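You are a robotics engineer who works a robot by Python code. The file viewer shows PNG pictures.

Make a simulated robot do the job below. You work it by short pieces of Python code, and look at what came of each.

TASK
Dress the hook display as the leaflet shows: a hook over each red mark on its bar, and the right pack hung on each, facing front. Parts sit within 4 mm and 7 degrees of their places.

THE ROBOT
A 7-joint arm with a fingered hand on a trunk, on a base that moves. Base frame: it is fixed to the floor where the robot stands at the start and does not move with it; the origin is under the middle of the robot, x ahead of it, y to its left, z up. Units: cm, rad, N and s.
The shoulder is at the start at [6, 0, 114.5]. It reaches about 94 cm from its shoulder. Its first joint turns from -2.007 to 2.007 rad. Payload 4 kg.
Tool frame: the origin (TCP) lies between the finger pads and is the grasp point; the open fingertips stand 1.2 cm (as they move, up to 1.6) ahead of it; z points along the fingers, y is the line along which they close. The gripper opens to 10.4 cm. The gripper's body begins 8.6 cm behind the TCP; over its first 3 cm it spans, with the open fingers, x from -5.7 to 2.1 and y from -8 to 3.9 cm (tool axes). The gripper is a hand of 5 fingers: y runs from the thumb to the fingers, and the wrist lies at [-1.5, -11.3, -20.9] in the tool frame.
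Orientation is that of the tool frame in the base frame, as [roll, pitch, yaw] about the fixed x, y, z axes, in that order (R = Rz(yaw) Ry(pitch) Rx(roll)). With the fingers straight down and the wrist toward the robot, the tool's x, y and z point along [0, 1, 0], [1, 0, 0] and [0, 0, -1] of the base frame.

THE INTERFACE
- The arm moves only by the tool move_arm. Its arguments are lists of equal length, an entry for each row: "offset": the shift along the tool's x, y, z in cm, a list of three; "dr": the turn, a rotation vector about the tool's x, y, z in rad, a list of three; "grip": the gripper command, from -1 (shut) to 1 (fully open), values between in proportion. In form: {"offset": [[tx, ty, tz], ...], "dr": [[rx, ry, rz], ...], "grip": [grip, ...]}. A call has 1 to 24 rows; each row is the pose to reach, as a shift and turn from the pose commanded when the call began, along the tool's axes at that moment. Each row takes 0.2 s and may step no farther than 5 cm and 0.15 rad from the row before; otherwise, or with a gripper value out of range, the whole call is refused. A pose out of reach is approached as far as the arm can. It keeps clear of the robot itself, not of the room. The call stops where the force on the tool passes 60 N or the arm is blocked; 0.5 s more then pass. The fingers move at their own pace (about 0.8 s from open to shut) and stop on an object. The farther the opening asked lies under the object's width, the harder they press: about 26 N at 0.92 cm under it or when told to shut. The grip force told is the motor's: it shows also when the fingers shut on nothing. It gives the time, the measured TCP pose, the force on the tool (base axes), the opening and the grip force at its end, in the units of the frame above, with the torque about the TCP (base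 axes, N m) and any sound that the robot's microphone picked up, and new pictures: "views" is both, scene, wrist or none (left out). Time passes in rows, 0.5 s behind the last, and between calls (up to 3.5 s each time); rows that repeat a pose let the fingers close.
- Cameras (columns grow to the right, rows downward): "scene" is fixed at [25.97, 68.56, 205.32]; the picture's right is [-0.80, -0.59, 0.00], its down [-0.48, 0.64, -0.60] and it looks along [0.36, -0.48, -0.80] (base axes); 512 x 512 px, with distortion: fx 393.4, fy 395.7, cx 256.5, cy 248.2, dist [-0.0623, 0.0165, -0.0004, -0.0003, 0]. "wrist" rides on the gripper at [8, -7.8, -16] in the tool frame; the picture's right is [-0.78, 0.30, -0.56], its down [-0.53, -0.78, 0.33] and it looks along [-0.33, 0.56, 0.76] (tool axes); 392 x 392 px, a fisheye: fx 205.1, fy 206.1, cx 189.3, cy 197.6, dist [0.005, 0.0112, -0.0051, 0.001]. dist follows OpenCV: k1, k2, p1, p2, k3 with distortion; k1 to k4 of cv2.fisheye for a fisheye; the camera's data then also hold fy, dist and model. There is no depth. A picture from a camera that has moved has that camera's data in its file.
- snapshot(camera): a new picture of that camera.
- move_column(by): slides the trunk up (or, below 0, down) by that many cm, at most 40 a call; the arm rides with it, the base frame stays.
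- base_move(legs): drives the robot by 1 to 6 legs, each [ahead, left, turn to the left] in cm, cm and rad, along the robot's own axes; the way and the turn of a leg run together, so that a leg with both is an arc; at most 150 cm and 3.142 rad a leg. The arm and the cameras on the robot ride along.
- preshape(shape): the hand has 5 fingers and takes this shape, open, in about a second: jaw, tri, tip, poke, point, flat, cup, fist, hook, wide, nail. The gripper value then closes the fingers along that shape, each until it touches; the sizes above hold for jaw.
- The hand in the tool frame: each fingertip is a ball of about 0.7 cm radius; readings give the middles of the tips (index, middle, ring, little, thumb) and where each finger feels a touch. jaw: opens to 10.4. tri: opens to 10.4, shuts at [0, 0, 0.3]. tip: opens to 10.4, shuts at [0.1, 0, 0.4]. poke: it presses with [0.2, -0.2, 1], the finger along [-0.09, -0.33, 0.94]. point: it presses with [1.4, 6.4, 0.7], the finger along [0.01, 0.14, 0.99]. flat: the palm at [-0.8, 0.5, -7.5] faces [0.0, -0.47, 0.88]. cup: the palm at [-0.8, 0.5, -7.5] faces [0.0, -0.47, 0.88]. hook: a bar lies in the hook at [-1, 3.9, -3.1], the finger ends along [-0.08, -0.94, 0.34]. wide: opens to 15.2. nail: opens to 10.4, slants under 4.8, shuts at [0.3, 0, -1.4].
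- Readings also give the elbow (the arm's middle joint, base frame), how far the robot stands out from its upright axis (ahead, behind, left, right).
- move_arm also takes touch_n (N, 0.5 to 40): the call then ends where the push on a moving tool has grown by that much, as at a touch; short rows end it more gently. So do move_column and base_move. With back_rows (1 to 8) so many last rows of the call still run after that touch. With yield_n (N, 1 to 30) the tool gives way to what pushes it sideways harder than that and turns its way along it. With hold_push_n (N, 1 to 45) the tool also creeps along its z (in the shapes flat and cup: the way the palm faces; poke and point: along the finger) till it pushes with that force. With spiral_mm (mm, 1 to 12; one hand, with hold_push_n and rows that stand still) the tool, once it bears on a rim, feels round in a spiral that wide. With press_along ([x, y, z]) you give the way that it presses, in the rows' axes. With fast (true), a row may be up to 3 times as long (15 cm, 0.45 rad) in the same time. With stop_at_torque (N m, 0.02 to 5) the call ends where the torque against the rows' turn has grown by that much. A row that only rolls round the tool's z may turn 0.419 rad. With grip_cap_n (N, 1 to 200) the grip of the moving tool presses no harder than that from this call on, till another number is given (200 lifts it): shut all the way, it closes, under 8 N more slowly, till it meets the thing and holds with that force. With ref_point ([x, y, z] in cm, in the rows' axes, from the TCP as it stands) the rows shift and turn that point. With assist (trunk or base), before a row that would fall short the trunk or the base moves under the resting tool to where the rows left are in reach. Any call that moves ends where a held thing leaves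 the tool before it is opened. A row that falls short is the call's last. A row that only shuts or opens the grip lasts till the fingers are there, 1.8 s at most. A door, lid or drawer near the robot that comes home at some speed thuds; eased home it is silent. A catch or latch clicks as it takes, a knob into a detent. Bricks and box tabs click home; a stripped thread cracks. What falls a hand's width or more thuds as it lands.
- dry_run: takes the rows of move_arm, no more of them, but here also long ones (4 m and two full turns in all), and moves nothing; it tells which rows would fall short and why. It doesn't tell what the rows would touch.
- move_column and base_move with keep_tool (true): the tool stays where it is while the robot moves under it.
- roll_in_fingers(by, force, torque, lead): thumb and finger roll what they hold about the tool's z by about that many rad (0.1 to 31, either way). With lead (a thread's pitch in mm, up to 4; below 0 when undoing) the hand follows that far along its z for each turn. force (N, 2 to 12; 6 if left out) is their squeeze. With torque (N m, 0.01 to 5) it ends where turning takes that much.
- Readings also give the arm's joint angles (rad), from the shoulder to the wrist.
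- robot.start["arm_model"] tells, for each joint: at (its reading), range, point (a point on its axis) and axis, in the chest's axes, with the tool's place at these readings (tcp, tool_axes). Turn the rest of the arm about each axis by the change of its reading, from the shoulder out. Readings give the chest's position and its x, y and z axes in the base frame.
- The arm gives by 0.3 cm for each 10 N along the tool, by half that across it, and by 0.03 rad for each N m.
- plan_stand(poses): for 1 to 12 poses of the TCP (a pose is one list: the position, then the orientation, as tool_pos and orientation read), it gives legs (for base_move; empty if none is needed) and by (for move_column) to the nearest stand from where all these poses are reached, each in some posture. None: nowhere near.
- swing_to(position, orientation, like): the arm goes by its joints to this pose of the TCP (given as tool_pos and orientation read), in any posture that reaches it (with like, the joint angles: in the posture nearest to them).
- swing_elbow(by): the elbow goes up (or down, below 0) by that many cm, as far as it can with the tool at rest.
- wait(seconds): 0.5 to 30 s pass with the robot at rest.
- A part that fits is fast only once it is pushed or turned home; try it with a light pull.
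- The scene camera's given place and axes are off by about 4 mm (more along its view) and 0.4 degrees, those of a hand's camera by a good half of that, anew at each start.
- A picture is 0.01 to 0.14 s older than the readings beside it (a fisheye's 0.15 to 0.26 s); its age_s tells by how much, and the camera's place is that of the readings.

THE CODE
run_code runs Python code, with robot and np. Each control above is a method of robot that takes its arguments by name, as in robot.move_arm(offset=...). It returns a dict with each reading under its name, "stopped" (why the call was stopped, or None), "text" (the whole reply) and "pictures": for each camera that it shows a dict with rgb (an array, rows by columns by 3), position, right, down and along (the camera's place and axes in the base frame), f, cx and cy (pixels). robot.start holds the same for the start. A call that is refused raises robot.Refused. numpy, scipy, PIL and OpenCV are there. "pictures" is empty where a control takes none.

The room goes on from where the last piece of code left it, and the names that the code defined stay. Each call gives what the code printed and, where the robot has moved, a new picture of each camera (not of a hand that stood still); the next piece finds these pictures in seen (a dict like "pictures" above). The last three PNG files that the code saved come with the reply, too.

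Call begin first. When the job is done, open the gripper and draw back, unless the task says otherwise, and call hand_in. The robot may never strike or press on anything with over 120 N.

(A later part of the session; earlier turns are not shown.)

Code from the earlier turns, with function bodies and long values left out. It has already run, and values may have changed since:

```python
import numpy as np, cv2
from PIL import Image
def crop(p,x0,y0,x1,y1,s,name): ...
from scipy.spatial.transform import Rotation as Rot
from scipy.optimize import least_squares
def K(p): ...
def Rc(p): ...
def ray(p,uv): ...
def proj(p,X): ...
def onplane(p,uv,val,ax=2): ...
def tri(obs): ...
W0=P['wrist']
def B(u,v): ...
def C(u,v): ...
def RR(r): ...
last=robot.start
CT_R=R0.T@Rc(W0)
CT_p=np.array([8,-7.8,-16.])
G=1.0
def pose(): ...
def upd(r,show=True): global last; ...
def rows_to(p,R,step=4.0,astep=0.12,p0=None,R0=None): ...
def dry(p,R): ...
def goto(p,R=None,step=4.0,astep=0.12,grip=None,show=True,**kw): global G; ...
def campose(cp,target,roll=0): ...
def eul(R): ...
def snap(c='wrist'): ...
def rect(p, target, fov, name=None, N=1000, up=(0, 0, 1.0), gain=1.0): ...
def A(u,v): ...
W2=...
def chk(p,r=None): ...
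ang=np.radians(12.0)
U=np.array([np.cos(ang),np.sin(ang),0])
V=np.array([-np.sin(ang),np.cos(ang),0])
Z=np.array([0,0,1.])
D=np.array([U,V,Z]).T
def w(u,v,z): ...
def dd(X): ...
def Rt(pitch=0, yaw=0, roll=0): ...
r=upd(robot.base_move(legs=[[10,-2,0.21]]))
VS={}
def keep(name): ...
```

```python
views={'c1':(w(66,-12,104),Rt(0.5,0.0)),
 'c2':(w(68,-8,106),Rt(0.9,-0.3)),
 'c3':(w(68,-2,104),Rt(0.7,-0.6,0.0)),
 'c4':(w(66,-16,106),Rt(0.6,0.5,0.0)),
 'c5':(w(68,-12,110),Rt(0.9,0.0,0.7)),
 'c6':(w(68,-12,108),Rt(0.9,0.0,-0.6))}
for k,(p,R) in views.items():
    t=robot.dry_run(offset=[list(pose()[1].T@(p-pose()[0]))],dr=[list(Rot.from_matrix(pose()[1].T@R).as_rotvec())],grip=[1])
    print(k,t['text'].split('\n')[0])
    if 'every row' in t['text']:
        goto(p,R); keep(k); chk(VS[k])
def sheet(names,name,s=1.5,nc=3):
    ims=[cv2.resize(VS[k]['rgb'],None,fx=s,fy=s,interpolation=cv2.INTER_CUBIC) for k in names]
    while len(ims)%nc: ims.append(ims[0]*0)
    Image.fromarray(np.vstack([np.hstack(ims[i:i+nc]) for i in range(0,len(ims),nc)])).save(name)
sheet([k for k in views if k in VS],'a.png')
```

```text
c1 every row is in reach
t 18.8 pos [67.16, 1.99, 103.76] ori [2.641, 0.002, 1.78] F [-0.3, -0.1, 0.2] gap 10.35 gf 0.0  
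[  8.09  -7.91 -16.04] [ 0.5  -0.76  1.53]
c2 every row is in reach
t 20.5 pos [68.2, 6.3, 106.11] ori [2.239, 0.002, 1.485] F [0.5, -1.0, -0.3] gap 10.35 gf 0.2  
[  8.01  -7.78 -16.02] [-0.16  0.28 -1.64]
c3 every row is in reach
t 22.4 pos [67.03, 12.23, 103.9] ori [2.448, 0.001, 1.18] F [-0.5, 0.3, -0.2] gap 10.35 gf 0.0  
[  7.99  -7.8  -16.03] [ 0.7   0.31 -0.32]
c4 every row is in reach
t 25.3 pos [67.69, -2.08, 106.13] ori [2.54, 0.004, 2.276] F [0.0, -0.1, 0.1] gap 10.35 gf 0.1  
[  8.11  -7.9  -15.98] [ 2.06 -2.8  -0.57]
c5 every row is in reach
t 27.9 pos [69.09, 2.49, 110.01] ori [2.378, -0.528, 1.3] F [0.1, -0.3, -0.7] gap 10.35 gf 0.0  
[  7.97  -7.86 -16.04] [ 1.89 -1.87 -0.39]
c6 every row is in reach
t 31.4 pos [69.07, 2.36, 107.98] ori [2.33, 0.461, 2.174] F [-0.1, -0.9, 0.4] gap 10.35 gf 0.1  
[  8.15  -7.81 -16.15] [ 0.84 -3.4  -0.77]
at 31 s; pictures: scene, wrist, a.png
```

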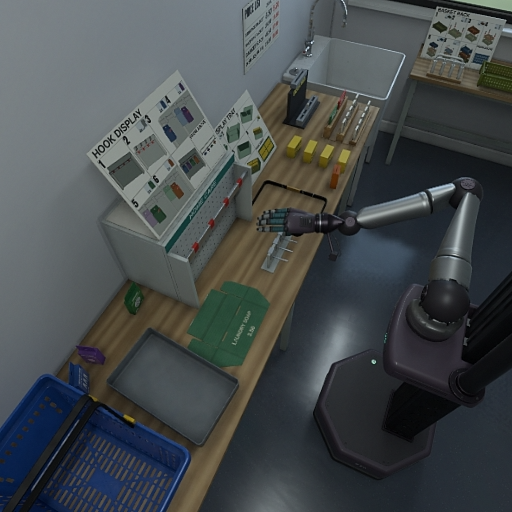

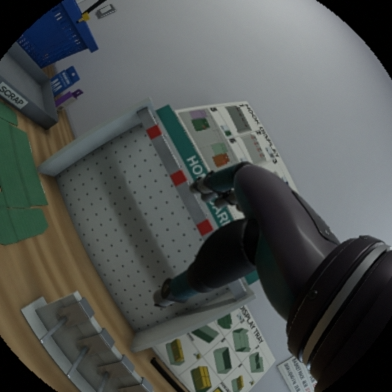

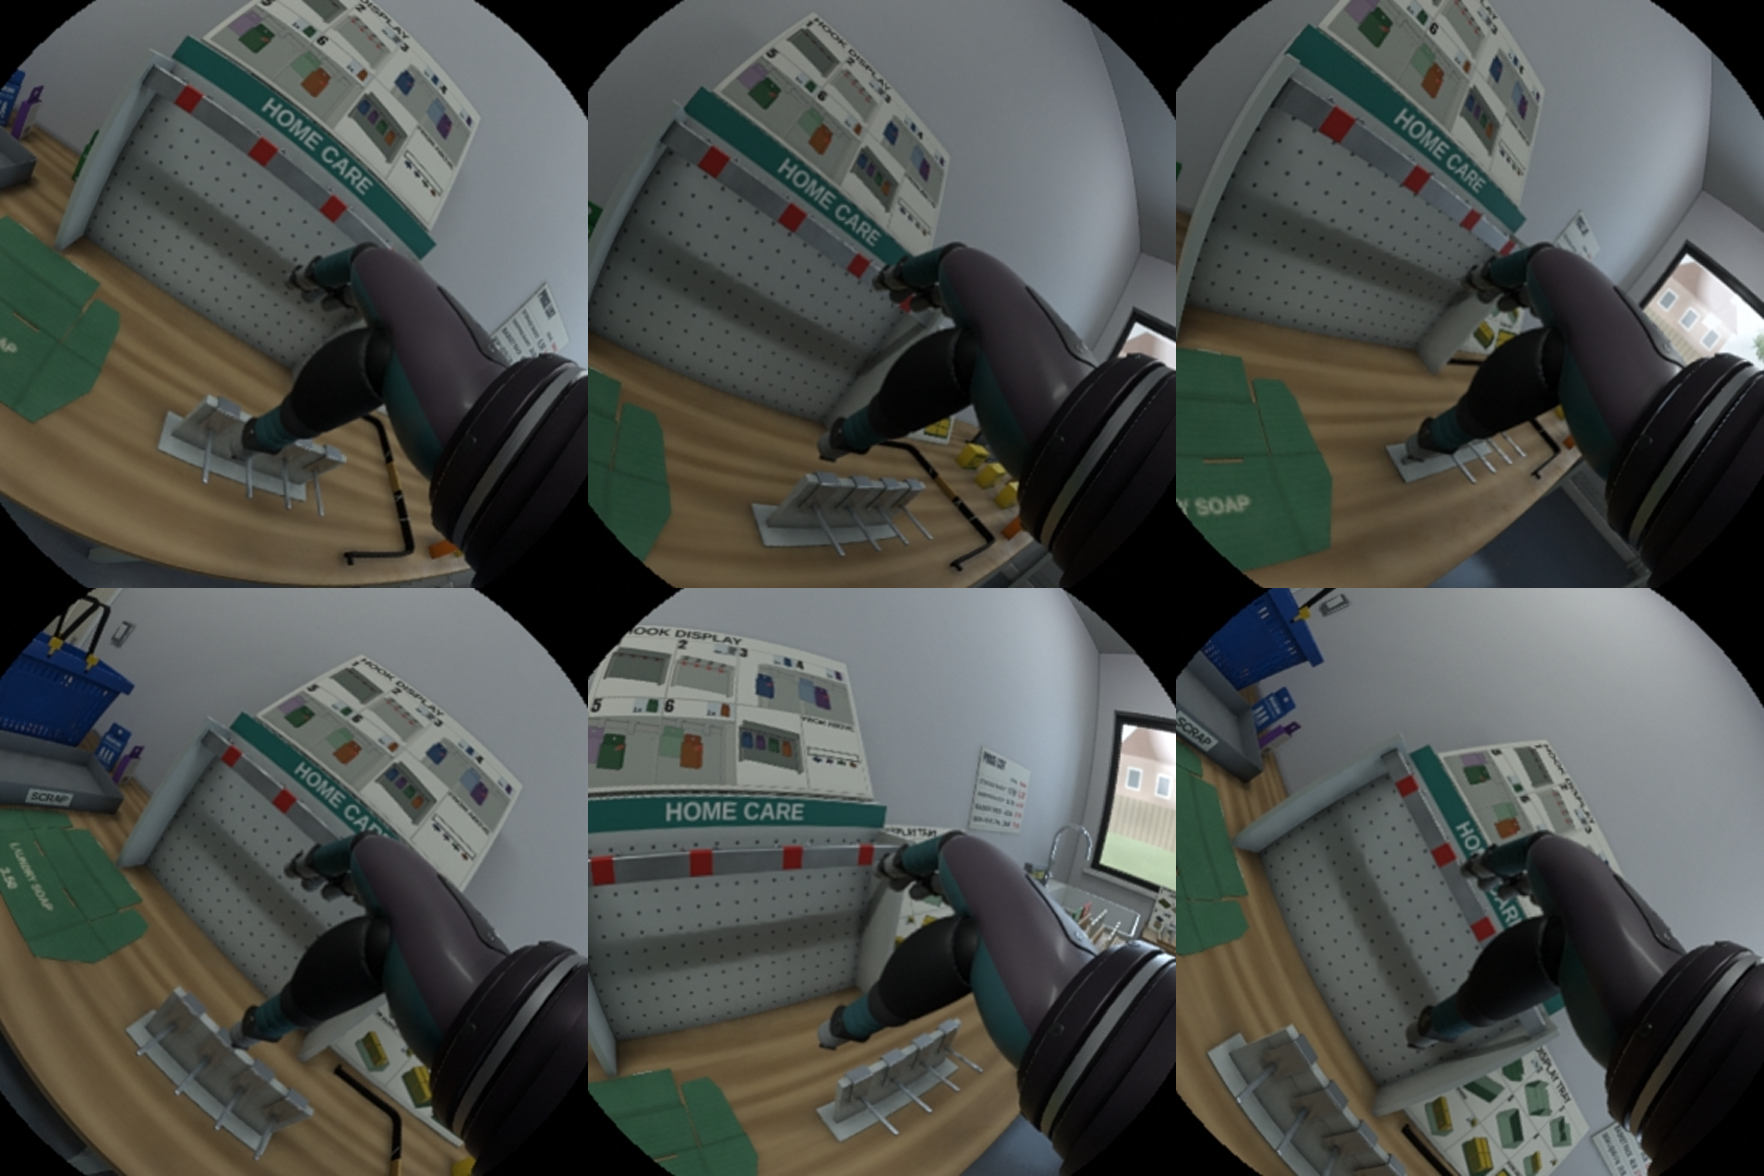

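```python
def ortho(p,o,e1,e2,r1,r2,s=20,gain=1.5):
    a=np.arange(r1[0],r1[1],1/s*np.sign(r1[1]-r1[0])); b=np.arange(r2[0],r2[1],1/s*np.sign(r2[1]-r2[0]))
    aa,bb=np.meshgrid(a,b)
    X=np.array(o)+aa[...,None]*e1+bb[...,None]*e2
    uv=proj(p,X.reshape(-1,3)).reshape(len(b),len(a),2).astype(np.float32)
    im=cv2.remap(p['rgb'],uv[...,0],uv[...,1],cv2.INTER_CUBIC)
    return np.clip(im*gain,0,255).astype(np.uint8)
def redc(p):
    im=p['rgb'].astype(float); m=((im[...,0]>1.9*im[...,1])&(im[...,0]>1.9*im[...,2])&(im[...,0]>60)&(abs(im[...,1]-im[...,2])<14)).astype(np.uint8)
    n,l,st,c=cv2.connectedComponentsWithStats(m)
    return [(c[i],st[i,4]) for i in range(1,n) if st[i,4]>25]
for k in ['h1','h2','c1','c2','c3','c4','c5','c6']:
    p=VS[k]; out=[]
    for c,a in redc(p):
        d=ray(p,c); t=(85.2-p['position']@U)/(d@U); out.append(dd(p['position']+t*d)[1:])
    print(k,np.array(out).ravel())
ims=[ortho(VS[k],w(90,0,0),V,Z,(14,-34),(120,84),12) for k in ['h2','c1','c2','c3','c5','c6']]
Image.fromarray(np.vstack([np.hstack(ims[:3]),np.hstack(ims[3:])])).save('a.png')
```

```text
h1 [  5.64 110.74  -4.36 110.75 -14.38 110.76 -24.42 110.8 ]
h2 [ -4.46 110.52 -14.47 110.59 -24.51 110.61]
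c1 [  5.98 110.66  -4.04 110.66 -14.08 110.66]
c2 [  5.77 110.75  -4.2  110.75 -14.21 110.71]
c3 [  5.93 110.69  -4.05 110.64 -14.01 110.61]
c4 [  5.94 110.47  -4.11 110.49]
c5 [-14.19 110.75 -24.27 110.69  -4.19 110.83   5.76 110.9 ]
c6 [  5.81 110.53  -4.23 110.53 -14.27 110.53]
at 31 s; pictures: a.png
```

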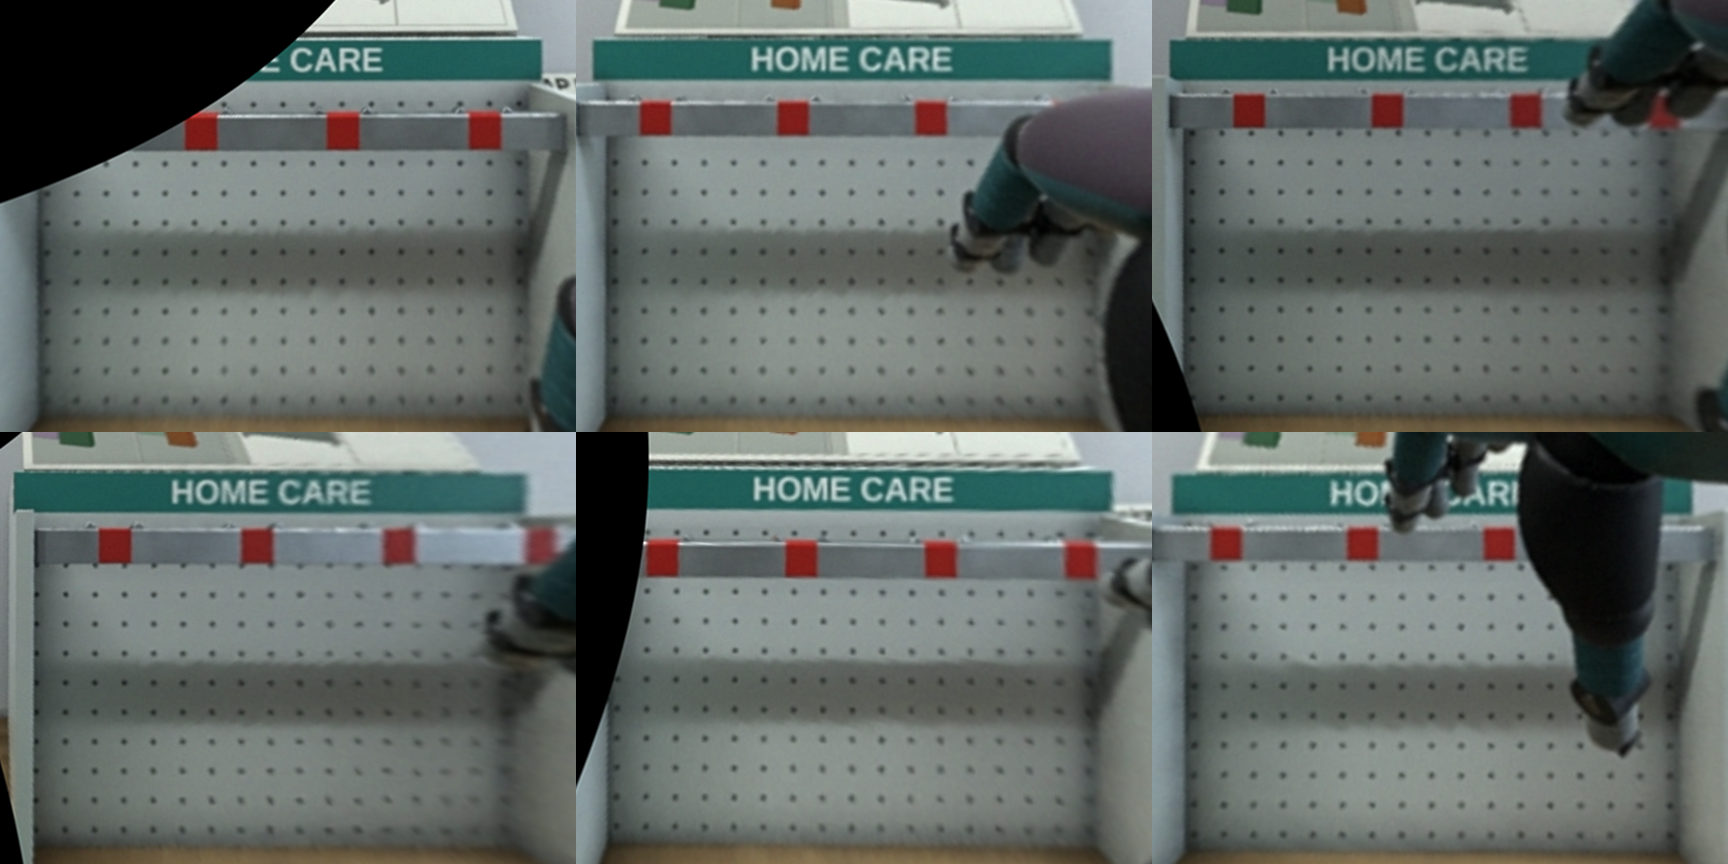

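```python
from scipy import ndimage as ndi
def dots(p,pred,rad=2.5):
    g=p['rgb'].astype(float).mean(2); L=np.log(g+5)
    dog=ndi.gaussian_filter(L,2.2)-ndi.gaussian_filter(L,0.8)
    mx=(dog==ndi.maximum_filter(dog,5))&(dog>0.035)
    ys,xs=np.nonzero(mx); pts=[]
    rgb=ndi.gaussian_filter(p['rgb'].astype(float),(1,1,0))
    for x,y in zip(xs,ys):
        if not(5<x<386 and 5<y<386): continue
        ring=np.array([g[y+dy,x+dx] for dx,dy in [(3,0),(-3,0),(0,3),(0,-3),(2,2),(-2,2),(2,-2),(-2,-2)]])
        if ring.std()/ring.mean()>0.07 or ring.mean()<45: continue
        a=dog[y-1:y+2,x-1:x+2]
        gx=(a[1,2]-a[1,0])/2; gy=(a[2,1]-a[0,1])/2
        H=np.array([[a[1,2]-2*a[1,1]+a[1,0],(a[2,2]-a[2,0]-a[0,2]+a[0,0])/4],[0,a[2,1]-2*a[1,1]+a[0,1]]]); H[1,0]=H[0,1]
        if np.linalg.det(H)<=0: continue
        o=-np.linalg.solve(H,[gx,gy])
        if abs(o).max()<1: pts.append([x+o[0],y+o[1]])
    pts=np.array(pts); out=[]
    if len(pts)==0: return out
    for i,q in enumerate(pred):
        d=np.linalg.norm(pts-q,axis=1); j=d.argmin()
        if d[j]<rad: out.append((i,pts[j]))
    return out
IJ=np.array([(i,j) for i in range(17) for j in range(-2,9)])
def grid(g):
    u0,v0,z0,yaw,pv,pz=g
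    Rz=Rot.from_euler('z',yaw).as_matrix()
    loc=np.c_[np.zeros(len(IJ)),-(IJ[:,0]-8)*pv,-IJ[:,1]*pz]
    return (loc@Rz.T+[u0,v0,z0])@D.T
g0=np.array([90,-9.5,106.5,0,2.46,2.47])
def adj(p,he,e=None):
    q=dict(p); M=Rc(p); x=np.array(he,float)
    pos=p['position']+M@x[:3]; M=M@Rot.from_rotvec(x[3:6]).as_matrix()
    if e is not None: pos=pos+e[:3]; M=Rot.from_rotvec(e[3:6]).as_matrix()@M
    q['position']=pos; q['right'],q['down'],q['along']=M.T; return q
names=['h1','h2','c1','c2','c3','c4','c5','c6']
OB={k:dots(VS[k],proj(VS[k],grid(g0)),3) for k in names}
print({k:len(v) for k,v in OB.items()})
def fit(names,sp=0.05,sr=0.001):
    def res(x):
        g=x[:6]; he=x[6:12]; X=grid(g); r=[]
        for n,k in enumerate(names):
            e=x[12+6*n:18+6*n]; q=adj(VS[k],he,e)
            idx=[i for i,_ in OB[k]]; uv=np.array([a for _,a in OB[k]])
            r.append(((proj(q,X[idx])-uv)/0.2).ravel()); r.append(e/np.r_[[sp]*3,[sr]*3])
        r.append(he/np.r_[[.25]*3,[.005]*3])
        return np.concatenate(r)
    s=least_squares(res,np.r_[g0,np.zeros(6+6*len(names))],loss='soft_l1',f_scale=2,x_scale='jac')
    return s
s=fit(names)
np.set_printoptions(precision=4)
print(s.x[:6],s.x[6:12],np.sqrt(np.mean(s.fun**2))*.2); print(s.x[12:].reshape(-1,6))
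print(np.sqrt(np.diag(np.linalg.inv(s.jac.T@s.jac)))[:12])
```

```text
{'h1': 111, 'h2': 130, 'c1': 106, 'c2': 122, 'c3': 7, 'c4': 80, 'c5': 129, 'c6': 103}
[ 90.9348  -9.3571 106.3402   0.0006   2.544    2.5468] [ 0.2247  0.1416 -0.3015  0.0023 -0.0006 -0.001 ] 0.09166588753027069
[[-0.0292  0.0486 -0.0047  0.0003 -0.0007 -0.0002]
 [-0.0151  0.1021  0.005   0.0017  0.0004 -0.001 ]
 [ 0.0646 -0.1218 -0.088  -0.0011 -0.0001 -0.0009]
 [-0.079   0.0407 -0.0298  0.0001  0.0013  0.0004]
 [-0.0388  0.0055 -0.0077  0.0004  0.0005 -0.0004]
 [ 0.0079 -0.0691  0.0686  0.0002 -0.0009 -0.0014]
 [ 0.0228 -0.0497  0.0632 -0.0038 -0.0002  0.0018]
 [ 0.0692  0.0207 -0.0081  0.0005 -0.      0.001 ]]
[0.1085 0.0681 0.0608 0.0012 0.0109 0.0111 0.0621 0.0579 0.1058 0.0009 0.0009 0.0007]
at 31 s; pictures: none, as the robot has not moved
```

```python
g1=s.x[:6].copy(); g1[4:]=2.54; he=s.x[6:12].copy()
OB={k:dots(VS[k],proj(adj(VS[k],he),grid(g1)),2.5) for k in names}
print({k:len(v) for k,v in OB.items()})
# nominal mount from average
Ms=[RR(VS[k]['rd']).T@Rc(VS[k]) for k in VS]; CT_R=Rot.from_matrix(Ms).mean().as_matrix()
print(np.mean([RR(VS[k]['rd']).T@(VS[k]['position']-np.array(VS[k]['rd']['tool_pos'])) for k in VS],0))
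def fromtool(p,a=1.0):
    q=dict(p); R=RR(p['rd']); pos=np.array(p['rd']['tool_pos'])+R@CT_p; M=R@CT_R
    q['position']=a*pos+(1-a)*p['position']; M=a*M+(1-a)*Rc(p); q['right'],q['down'],q['along']=M.T; return q
def fit(names,a,sp=0.08,sr=0.002):
    PP={k:fromtool(VS[k],a) for k in names}
    def res(x):
        g=np.r_[x[:4],2.54,2.54]; he=x[4:10]; X=grid(g); r=[]
        for n,k in enumerate(names):
            e=x[10+6*n:16+6*n]; q=adj(PP[k],he,e)
            idx=[i for i,_ in OB[k]]; uv=np.array([a for _,a in OB[k]])
            r.append(((proj(q,X[idx])-uv)/0.12).ravel()); r.append(e/np.r_[[sp]*3,[sr]*3])
        r.append(he/np.r_[[.25]*3,[.005]*3])
        return np.concatenate(r)
    return least_squares(res,np.r_[g1[:4],he,np.zeros(6*len(names))],loss='soft_l1',f_scale=2,x_scale='jac')
for a in (0,0.5,1):
    s=fit(names,a); E=s.x[10:].reshape(-1,6)
    print(a,s.cost,s.x[:10],'\n  rms',np.sqrt((E**2).mean(0)))
print(np.sqrt(np.diag(np.linalg.inv(s.jac.T@s.jac)))[:10])
```

```text
{'h1': 111, 'h2': 130, 'c1': 106, 'c2': 122, 'c3': 123, 'c4': 80, 'c5': 132, 'c6': 103}
[  8.0144  -7.8835 -15.997 ]
0 438.37515365990373 [ 90.8756  -9.2676 106.3534   0.0008   0.109    0.1293  -0.3151   0.0032   0.0008  -0.0008] 
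  rms [0.0627 0.0911 0.059  0.0015 0.0011 0.0024]
0.5 437.03651060365064 [ 90.9819  -9.2337 106.3747   0.0015   0.0961   0.091   -0.2671   0.0036   0.0004  -0.001 ] 
  rms [0.0513 0.0825 0.0544 0.0012 0.0011 0.0028]
1 439.48984455186365 [ 91.0871  -9.1999 106.3936   0.0022   0.0799   0.0528  -0.2206   0.004    0.0001  -0.0013] 
  rms [0.0476 0.0882 0.0555 0.0012 0.0012 0.0032]
[0.0698 0.0853 0.081  0.0018 0.0776 0.0724 0.0791 0.0012 0.0013 0.001 ]
at 31 s; pictures: none, as the robot has not moved
```

```python
s=fit(names,0.5); HE=s.x[4:10].copy(); GG=np.r_[s.x[:4],2.54,2.54]; XG=grid(GG)
np.set_printoptions(precision=2)
def cal(p,peg=True,verbose=False):
    q=adj(fromtool(p,0.5),HE); q['e']=np.zeros(6)
    if not peg: return q
    ob=dots(q,proj(q,XG),2.5)
    if len(ob)<20: 
        if verbose: print('few dots',len(ob))
        return q
    idx=[i for i,_ in ob]; uv=np.array([a for _,a in ob])
    f=lambda e: np.r_[((proj(adj(q,np.zeros(6),e),XG[idx])-uv)/0.15).ravel(),e/np.r_[[.08]*3,[.002]*3]]
    t=least_squares(f,np.zeros(6),loss='soft_l1',f_scale=1.5,x_scale=np.r_[[.08]*3,[.002]*3])
    if verbose: print('dots',len(ob),'corr',dd(t.x[:3]),t.x[3:]*1000,'rms',np.median(abs(t.fun))*.15)
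    q=adj(q,np.zeros(6),t.x); q['e']=t.x; return q
CV={k:cal(VS[k],verbose=True) for k in names}
mk=[[],[],[],[]]
for k in names:
    p=CV[k]
    for c,a in redc(p):
        d=ray(p,c); t=(85.4-p['position']@U)/(d@U); v=dd(p['position']+t*d)[1]
        i=int(round((5.9-v)/10))
        if 0<=i<4 and abs(v-(5.9-10*i))<0.6: mk[i].append((p,c))
for m in mk:
    X,e=tri(m); print(dd(X),e)
for k,n in zip(['c2','c5','c6'],'abc'):
    rect(CV[k],w(68,-18.5,90),55,n+'.png',gain=1.8)
```

```text
dots 111 corr [-0.07 -0.01 -0.06] [ 0.23 -0.66 -0.85] rms 0.050656172429832225
dots 130 corr [0.03 0.08 0.02] [ 1.15 -0.16 -1.15] rms 0.04743685032722311
dots 106 corr [-0.   -0.11 -0.1 ] [ 0.34 -0.96 -0.9 ] rms 0.04707731649078539
dots 122 corr [-0.07  0.06  0.01] [0.28 2.17 0.11] rms 0.05081113675630888
dots 123 corr [ 0.09  0.13 -0.01] [-0.99  0.8  -4.93] rms 0.054356949327974746
dots 80 corr [ 0.01 -0.04  0.05] [ 0.2  -0.73 -0.25] rms 0.0451169077241218
dots 132 corr [-0.05 -0.06  0.04] [-2.97  0.3   4.52] rms 0.04814668509604303
dots 103 corr [ 0.05 -0.01  0.02] [0.45 0.22 3.09] rms 0.03672406609626222
[ 85.53   6.02 110.75] [0.66 0.23 0.21 0.25 0.16 0.13 0.24]
[ 85.54  -4.16 110.76] [0.71 0.08 0.15 0.27 0.36 0.11 0.12 0.31]
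[ 85.56 -14.36 110.77] [0.67 0.34 0.1  0.28 0.33 0.12 0.34]
[ 85.7  -24.63 110.78] [0.41 0.22 0.34]
at 31 s; pictures: a.png, b.png, c.png
```

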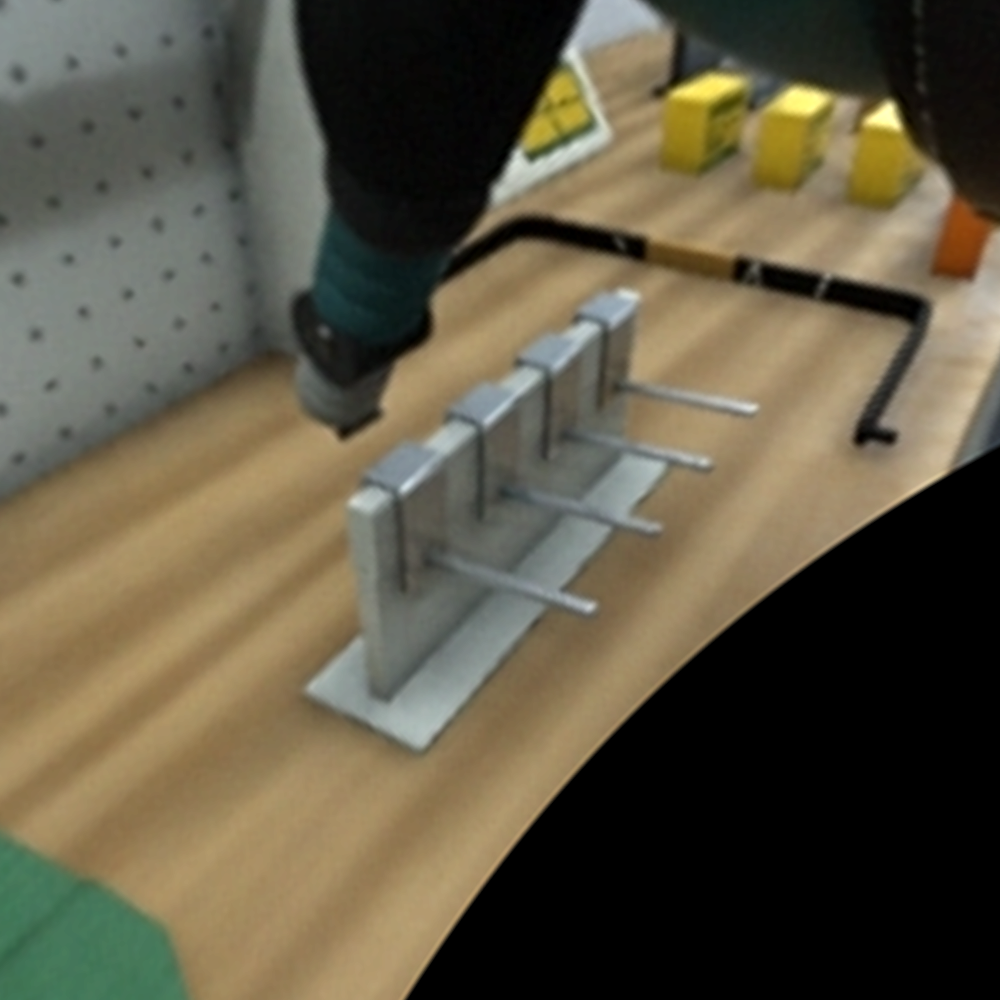

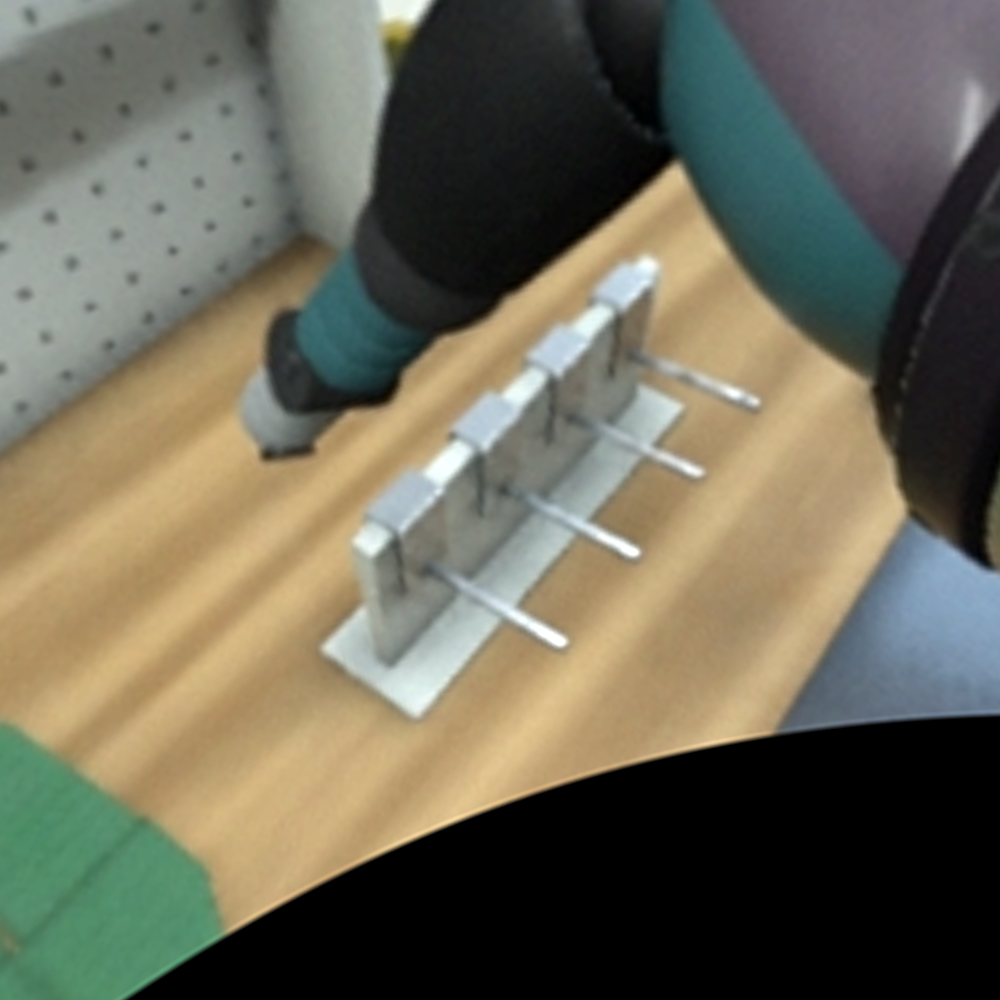

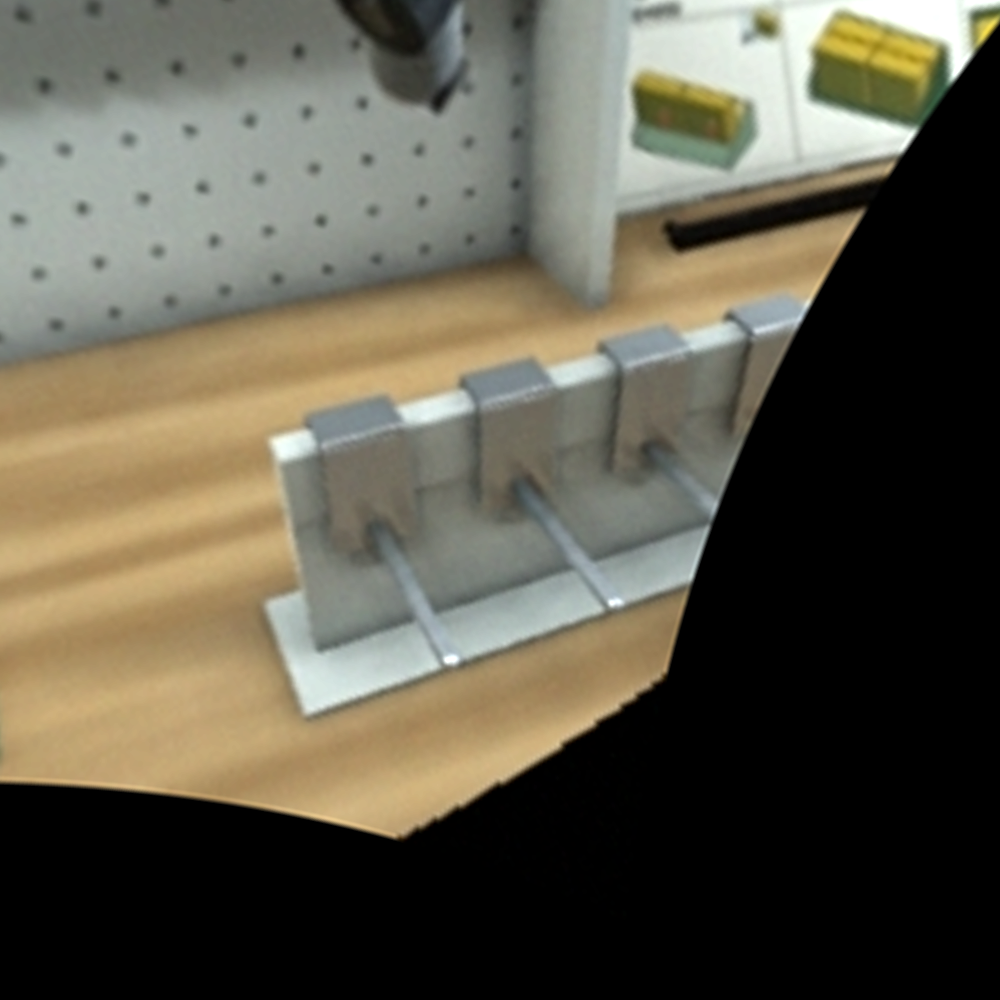

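```python
Ra,Rb,Rc6=[rect(CV[k],w(68,-18.5,90),55) for k in ['c2','c5','c6']]
Rh=rect(VS['h2'],w(68,-19,90),50)
def conv(Rv,raw,q,uv): # pixel in rectified raw view -> calibrated fisheye obs
    return (q,proj(raw,Rv['position']+ray(Rv,uv)*30))
H=lambda uv: conv(Rh,VS['h2'],CV['h2'],uv)
def T(n,obs):
    X,e=tri(obs); print(n,dd(X),e); return dd(X)
T('tip1',[(Ra,(592,606)),(Rb,(562,643)),(Rc6,(451,660)),H((447,737))])
T('tip2',[(Ra,(657,528)),(Rb,(635,552)),(Rc6,(614,603)),H((601,662))])
T('tip3',[(Ra,(708,464)),(Rb,(700,472)),H((748,591))])
T('tip4',[(Ra,(753,410)),(Rb,(755,404))])
T('root1',[(Ra,(432,558)),(Rb,(430,568)),(Rc6,(378,533)),H((366,558))])
T('root2',[(Ra,(507,493)),(Rb,(505,489)),(Rc6,(523,487)),H((508,494))])
T('top1 backL',[(Ra,(363,476)),(Rb,(365,514)),(Rc6,(307,413)),H((283,481))])
T('top1 frontL',[(Ra,(396,487)),(Rb,(396,532)),(Rc6,(321,446)),H((300,530))])
T('top1 frontR',[(Ra,(444,455)),(Rb,(443,488)),(Rc6,(404,426)),H((386,492))])
T('top1 backR',[(Ra,(410,443)),(Rb,(413,471)),(Rc6,(388,396)),H((363,448))])
T('bottom1 L',[(Ra,(404,592)),(Rb,(404,595)),(Rc6,(338,562))])
T('base FL',[(Ra,(421,752)),(Rb,(416,718)),(Rc6,(307,715)),H((310,694))])
T('base BL',[(Ra,(304,691)),(Rb,(321,650)),(Rc6,(265,603)),H((249,561))])
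T('plate top FL',[(Ra,(370,513)),(Rb,(370,556)),(Rc6,(280,462)),H((259,542))])
T('plate top BL',[(Ra,(348,503)),(Rb,(351,543)),(Rc6,(270,438)),H((248,511))])
ims=[ortho(CV[k],w(0,0,93.9),-V,U,(8,30),(74,62),40) for k in ['h1','h2','c2','c5']]
Image.fromarray(np.vstack([np.hstack(ims[:2]),np.hstack(ims[2:])])).save('a.png')
```

```text
tip1 [ 62.4  -14.64  90.64] [2.06 2.63 4.76 0.31]
tip2 [ 62.38 -19.19  90.66] [2.76 1.13 4.04 0.27]
tip3 [ 62.39 -23.8   90.54] [0.81 1.37 0.22]
tip4 [ 62.36 -28.32  90.53] [0.56 0.55]
root1 [ 68.21 -14.67  89.85] [0.97 2.91 2.42 0.27]
root2 [ 68.19 -19.25  89.86] [2.44 2.87 6.58 0.29]
top1 backL [ 69.82 -13.47  93.32] [1.89 4.69 6.1  0.22]
top1 frontL [ 68.4  -13.42  93.37] [2.   2.25 4.3  0.48]
top1 frontR [ 68.38 -15.79  93.28] [0.87 1.   2.56 0.09]
top1 backR [ 69.71 -15.76  93.33] [2.04 2.54 4.88 0.36]
bottom1 L [ 68.57 -13.52  88.98] [2.82 1.84 3.28]
base FL [ 66.62 -11.39  84.7 ] [2.05 2.01 5.06 0.23]
base BL [ 71.59 -11.29  84.81] [1.4  1.97 4.08 0.31]
plate top FL [ 68.65 -12.34  93.  ] [0.79 2.26 3.49 0.29]
plate top BL [ 69.51 -12.35  93.09] [1.7  3.36 4.11 0.21]
at 31 s; pictures: a.png
```

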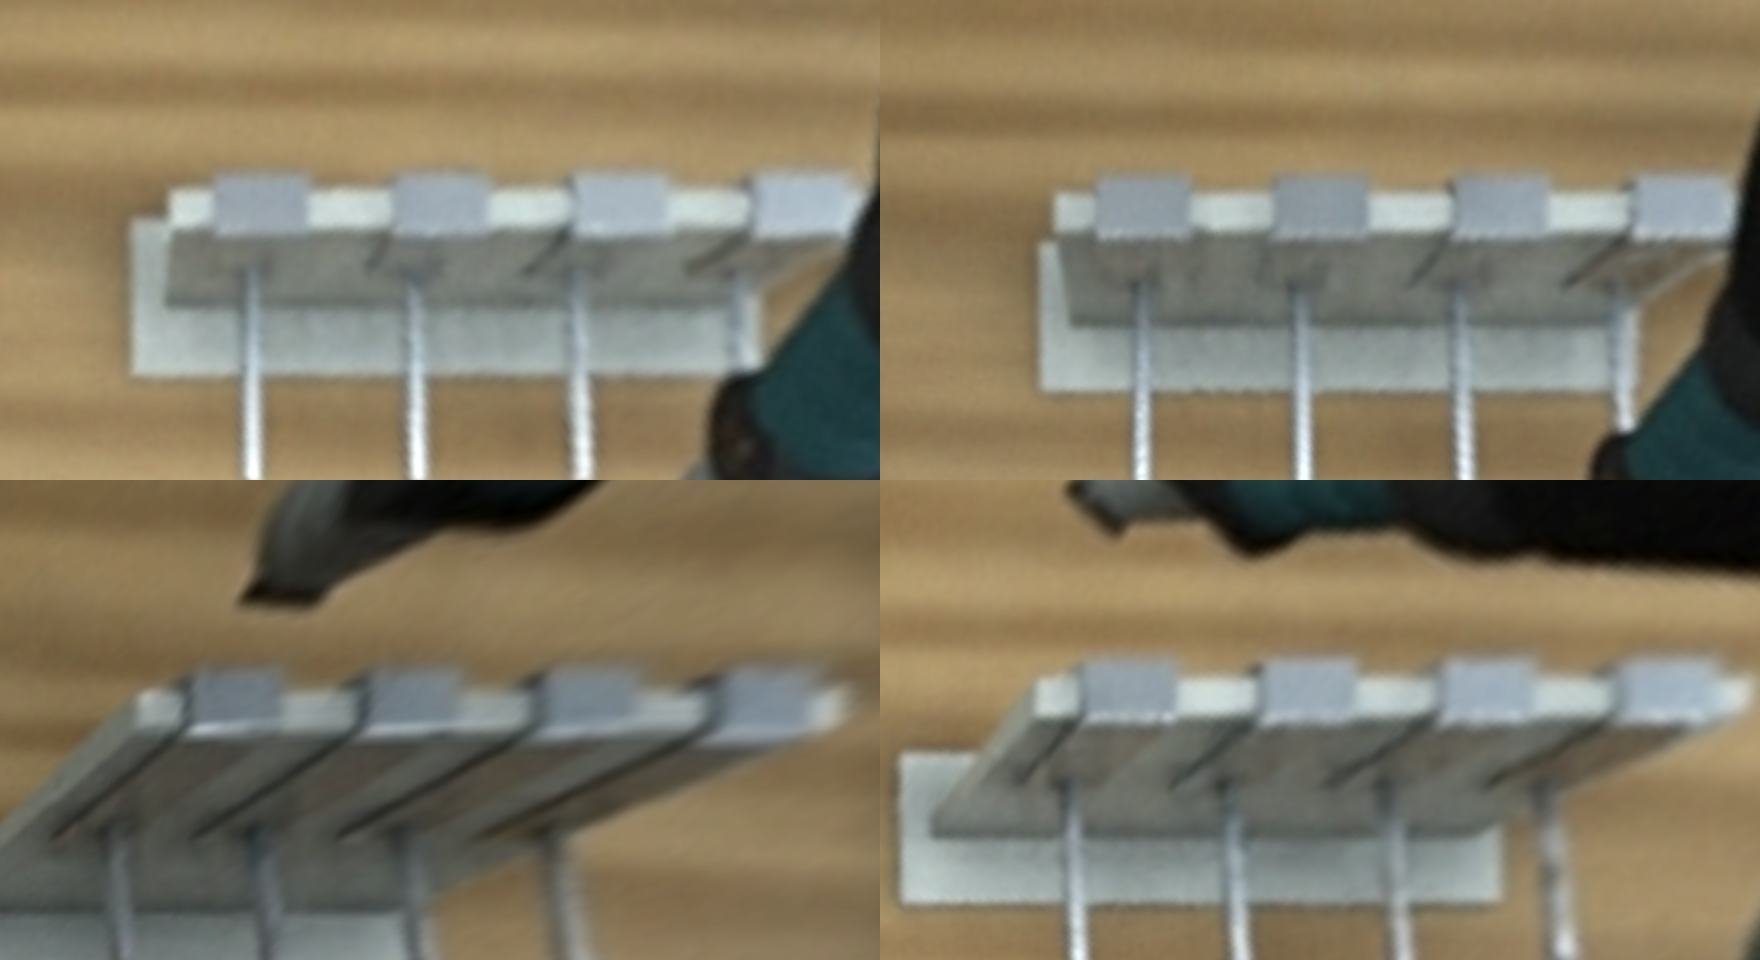

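```python
goto(w(68,-15,106),Rt(0.0))
def grip(g,n=1,**kw):
    global G; G=g
    return upd(robot.move_arm(offset=[[0,0,0]]*n,dr=[[0,0,0]]*n,grip=[g]*n,**kw))
for sh in ['tip','tri']:
    upd(robot.preshape(shape=sh))
    for g in (-0.3,-0.7):
        r=grip(g); print(sh,g,r['fingertips']); keep(sh+str(g))
        VS[sh+str(g)+'s']=snap('scene')
sheet(['tip-0.3','tip-0.7','tri-0.3','tri-0.7'],'a.png',2,2)
```

```text
t 34.4 pos [69.56, -0.51, 105.94] ori [-3.137, -0.003, 1.787] F [-0.8, 0.7, -0.4] gap 10.35 gf 0.1  
t 35.3 pos [69.55, -0.52, 105.94] ori [-3.137, -0.003, 1.787] F [0.3, -0.3, 0.8] gap 10.34 gf 0.0  
t 37.2 pos [69.56, -0.51, 105.94] ori [-3.137, -0.003, 1.787] F [-0.6, 0.9, 0.5] gap 3.78 gf 0.0  
tip -0.3 [[0.17, 2.49, 0.49], [-0.87, -0.43, -4.7], [-2.52, -0.74, -5.47], [-3.69, -0.88, -6.21], [0.09, -2.55, 0.34]]
t 38.8 pos [69.56, -0.51, 105.94] ori [-3.137, -0.003, 1.787] F [0.0, 0.2, 0.3] gap 1.62 gf 0.1  
tip -0.7 [[0.07, 1.35, 0.35], [-0.85, -0.28, -4.73], [-2.46, -0.65, -5.64], [-3.62, -0.83, -6.15], [-0.01, -1.5, 0.28]]
t 39.7 pos [69.56, -0.51, 105.94] ori [-3.137, -0.003, 1.787] F [-0.7, 0.2, 0.4] gap 9.69 gf 0.2  
t 41.8 pos [69.56, -0.51, 105.94] ori [-3.137, -0.003, 1.787] F [0.5, -0.3, 0.3] gap 3.5 gf 0.2  
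tri -0.3 [[0.95, 2.51, 0.42], [-0.88, 2.52, 0.35], [-2.56, -0.65, -5.51], [-3.68, -0.81, -6.26], [0.06, -2.67, 0.28]]
t 43.3 pos [69.56, -0.51, 105.94] ori [-3.137, -0.003, 1.787] F [-0.3, 0.6, 0.4] gap 1.26 gf 0.1  
tri -0.7 [[0.77, 1.17, 0.39], [-0.94, 1.22, 0.23], [-2.5, -0.74, -5.7], [-3.56, -0.81, -6.25], [0.08, -1.1, 0.25]]
at 43 s; pictures: scene, wrist, a.png
```

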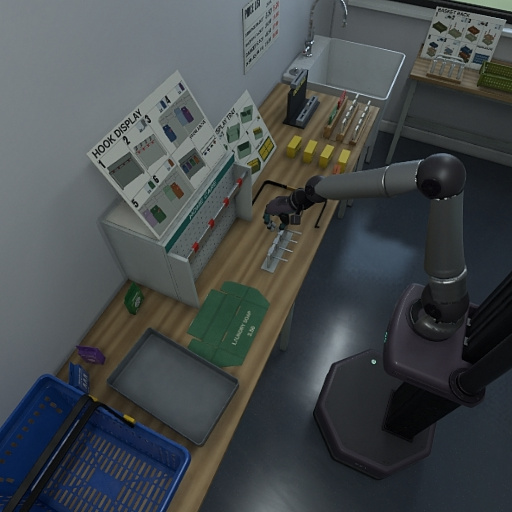

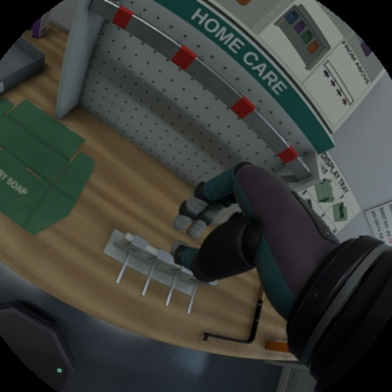

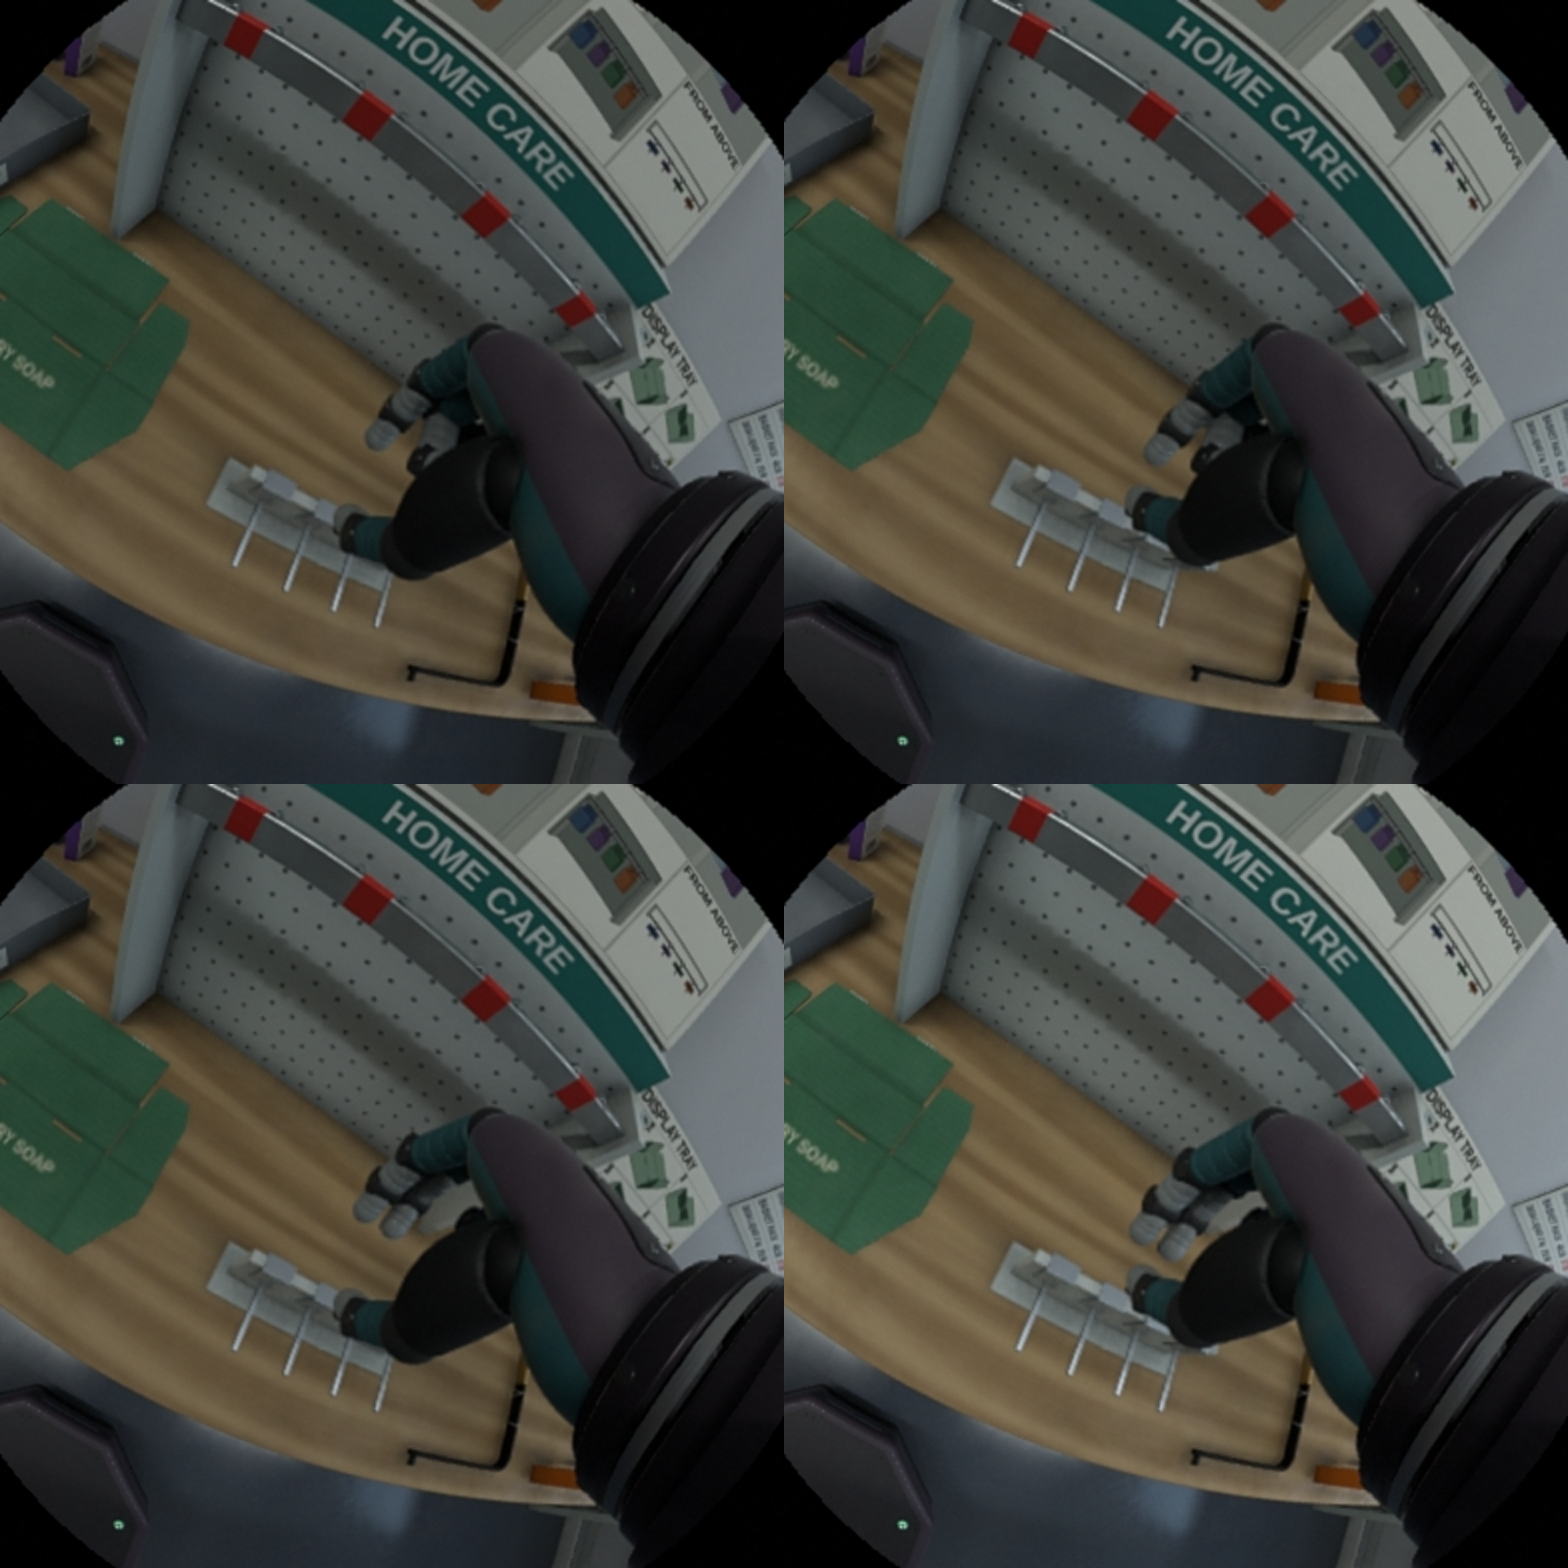

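```python
grip(-0.3)
goto(w(74,-12,119),Rt(0.0)); goto(w(84,-12,119),Rt(0.0),step=2,touch_n=5)
keep('b1'); CV['b1']=cal(VS['b1'],verbose=True)
rect(CV['b1'],w(86,-3,112),70,'a.png',gain=1.5)
ims=[ortho(CV[k],w(0,0,112.1),-V,U,(-12,14),(92,82),50) for k in ['b1','h1']]
Image.fromarray(np.vstack(ims)).save('b.png')
ims=[ortho(CV[k],w(85.5,0,0),-V,Z,(-12,14),(114,108),50) for k in ['c1','c2','c5','c6']]
Image.fromarray(np.vstack(ims)).save('c.png')
```

```text
t 44.1 pos [69.56, -0.51, 105.94] ori [-3.137, -0.003, 1.787] F [0.2, 0.8, 0.3] gap 3.55 gf 0.1  
t 45.4 pos [74.68, 3.88, 119.08] ori [-3.14, 0.004, 1.78] F [-0.6, -0.7, -0.7] gap 3.59 gf 0.0  
t 50.4 pos [84.87, 5.47, 119.02] ori [3.136, 0.002, 1.781] F [0.3, 0.3, -0.8] gap 3.59 gf 0.1  
dots 50 corr [0.38 0.   0.1 ] [-0.99  1.32 -0.43] rms 0.09108800569214281
at 50 s; pictures: scene, wrist, a.png, b.png, c.png
```

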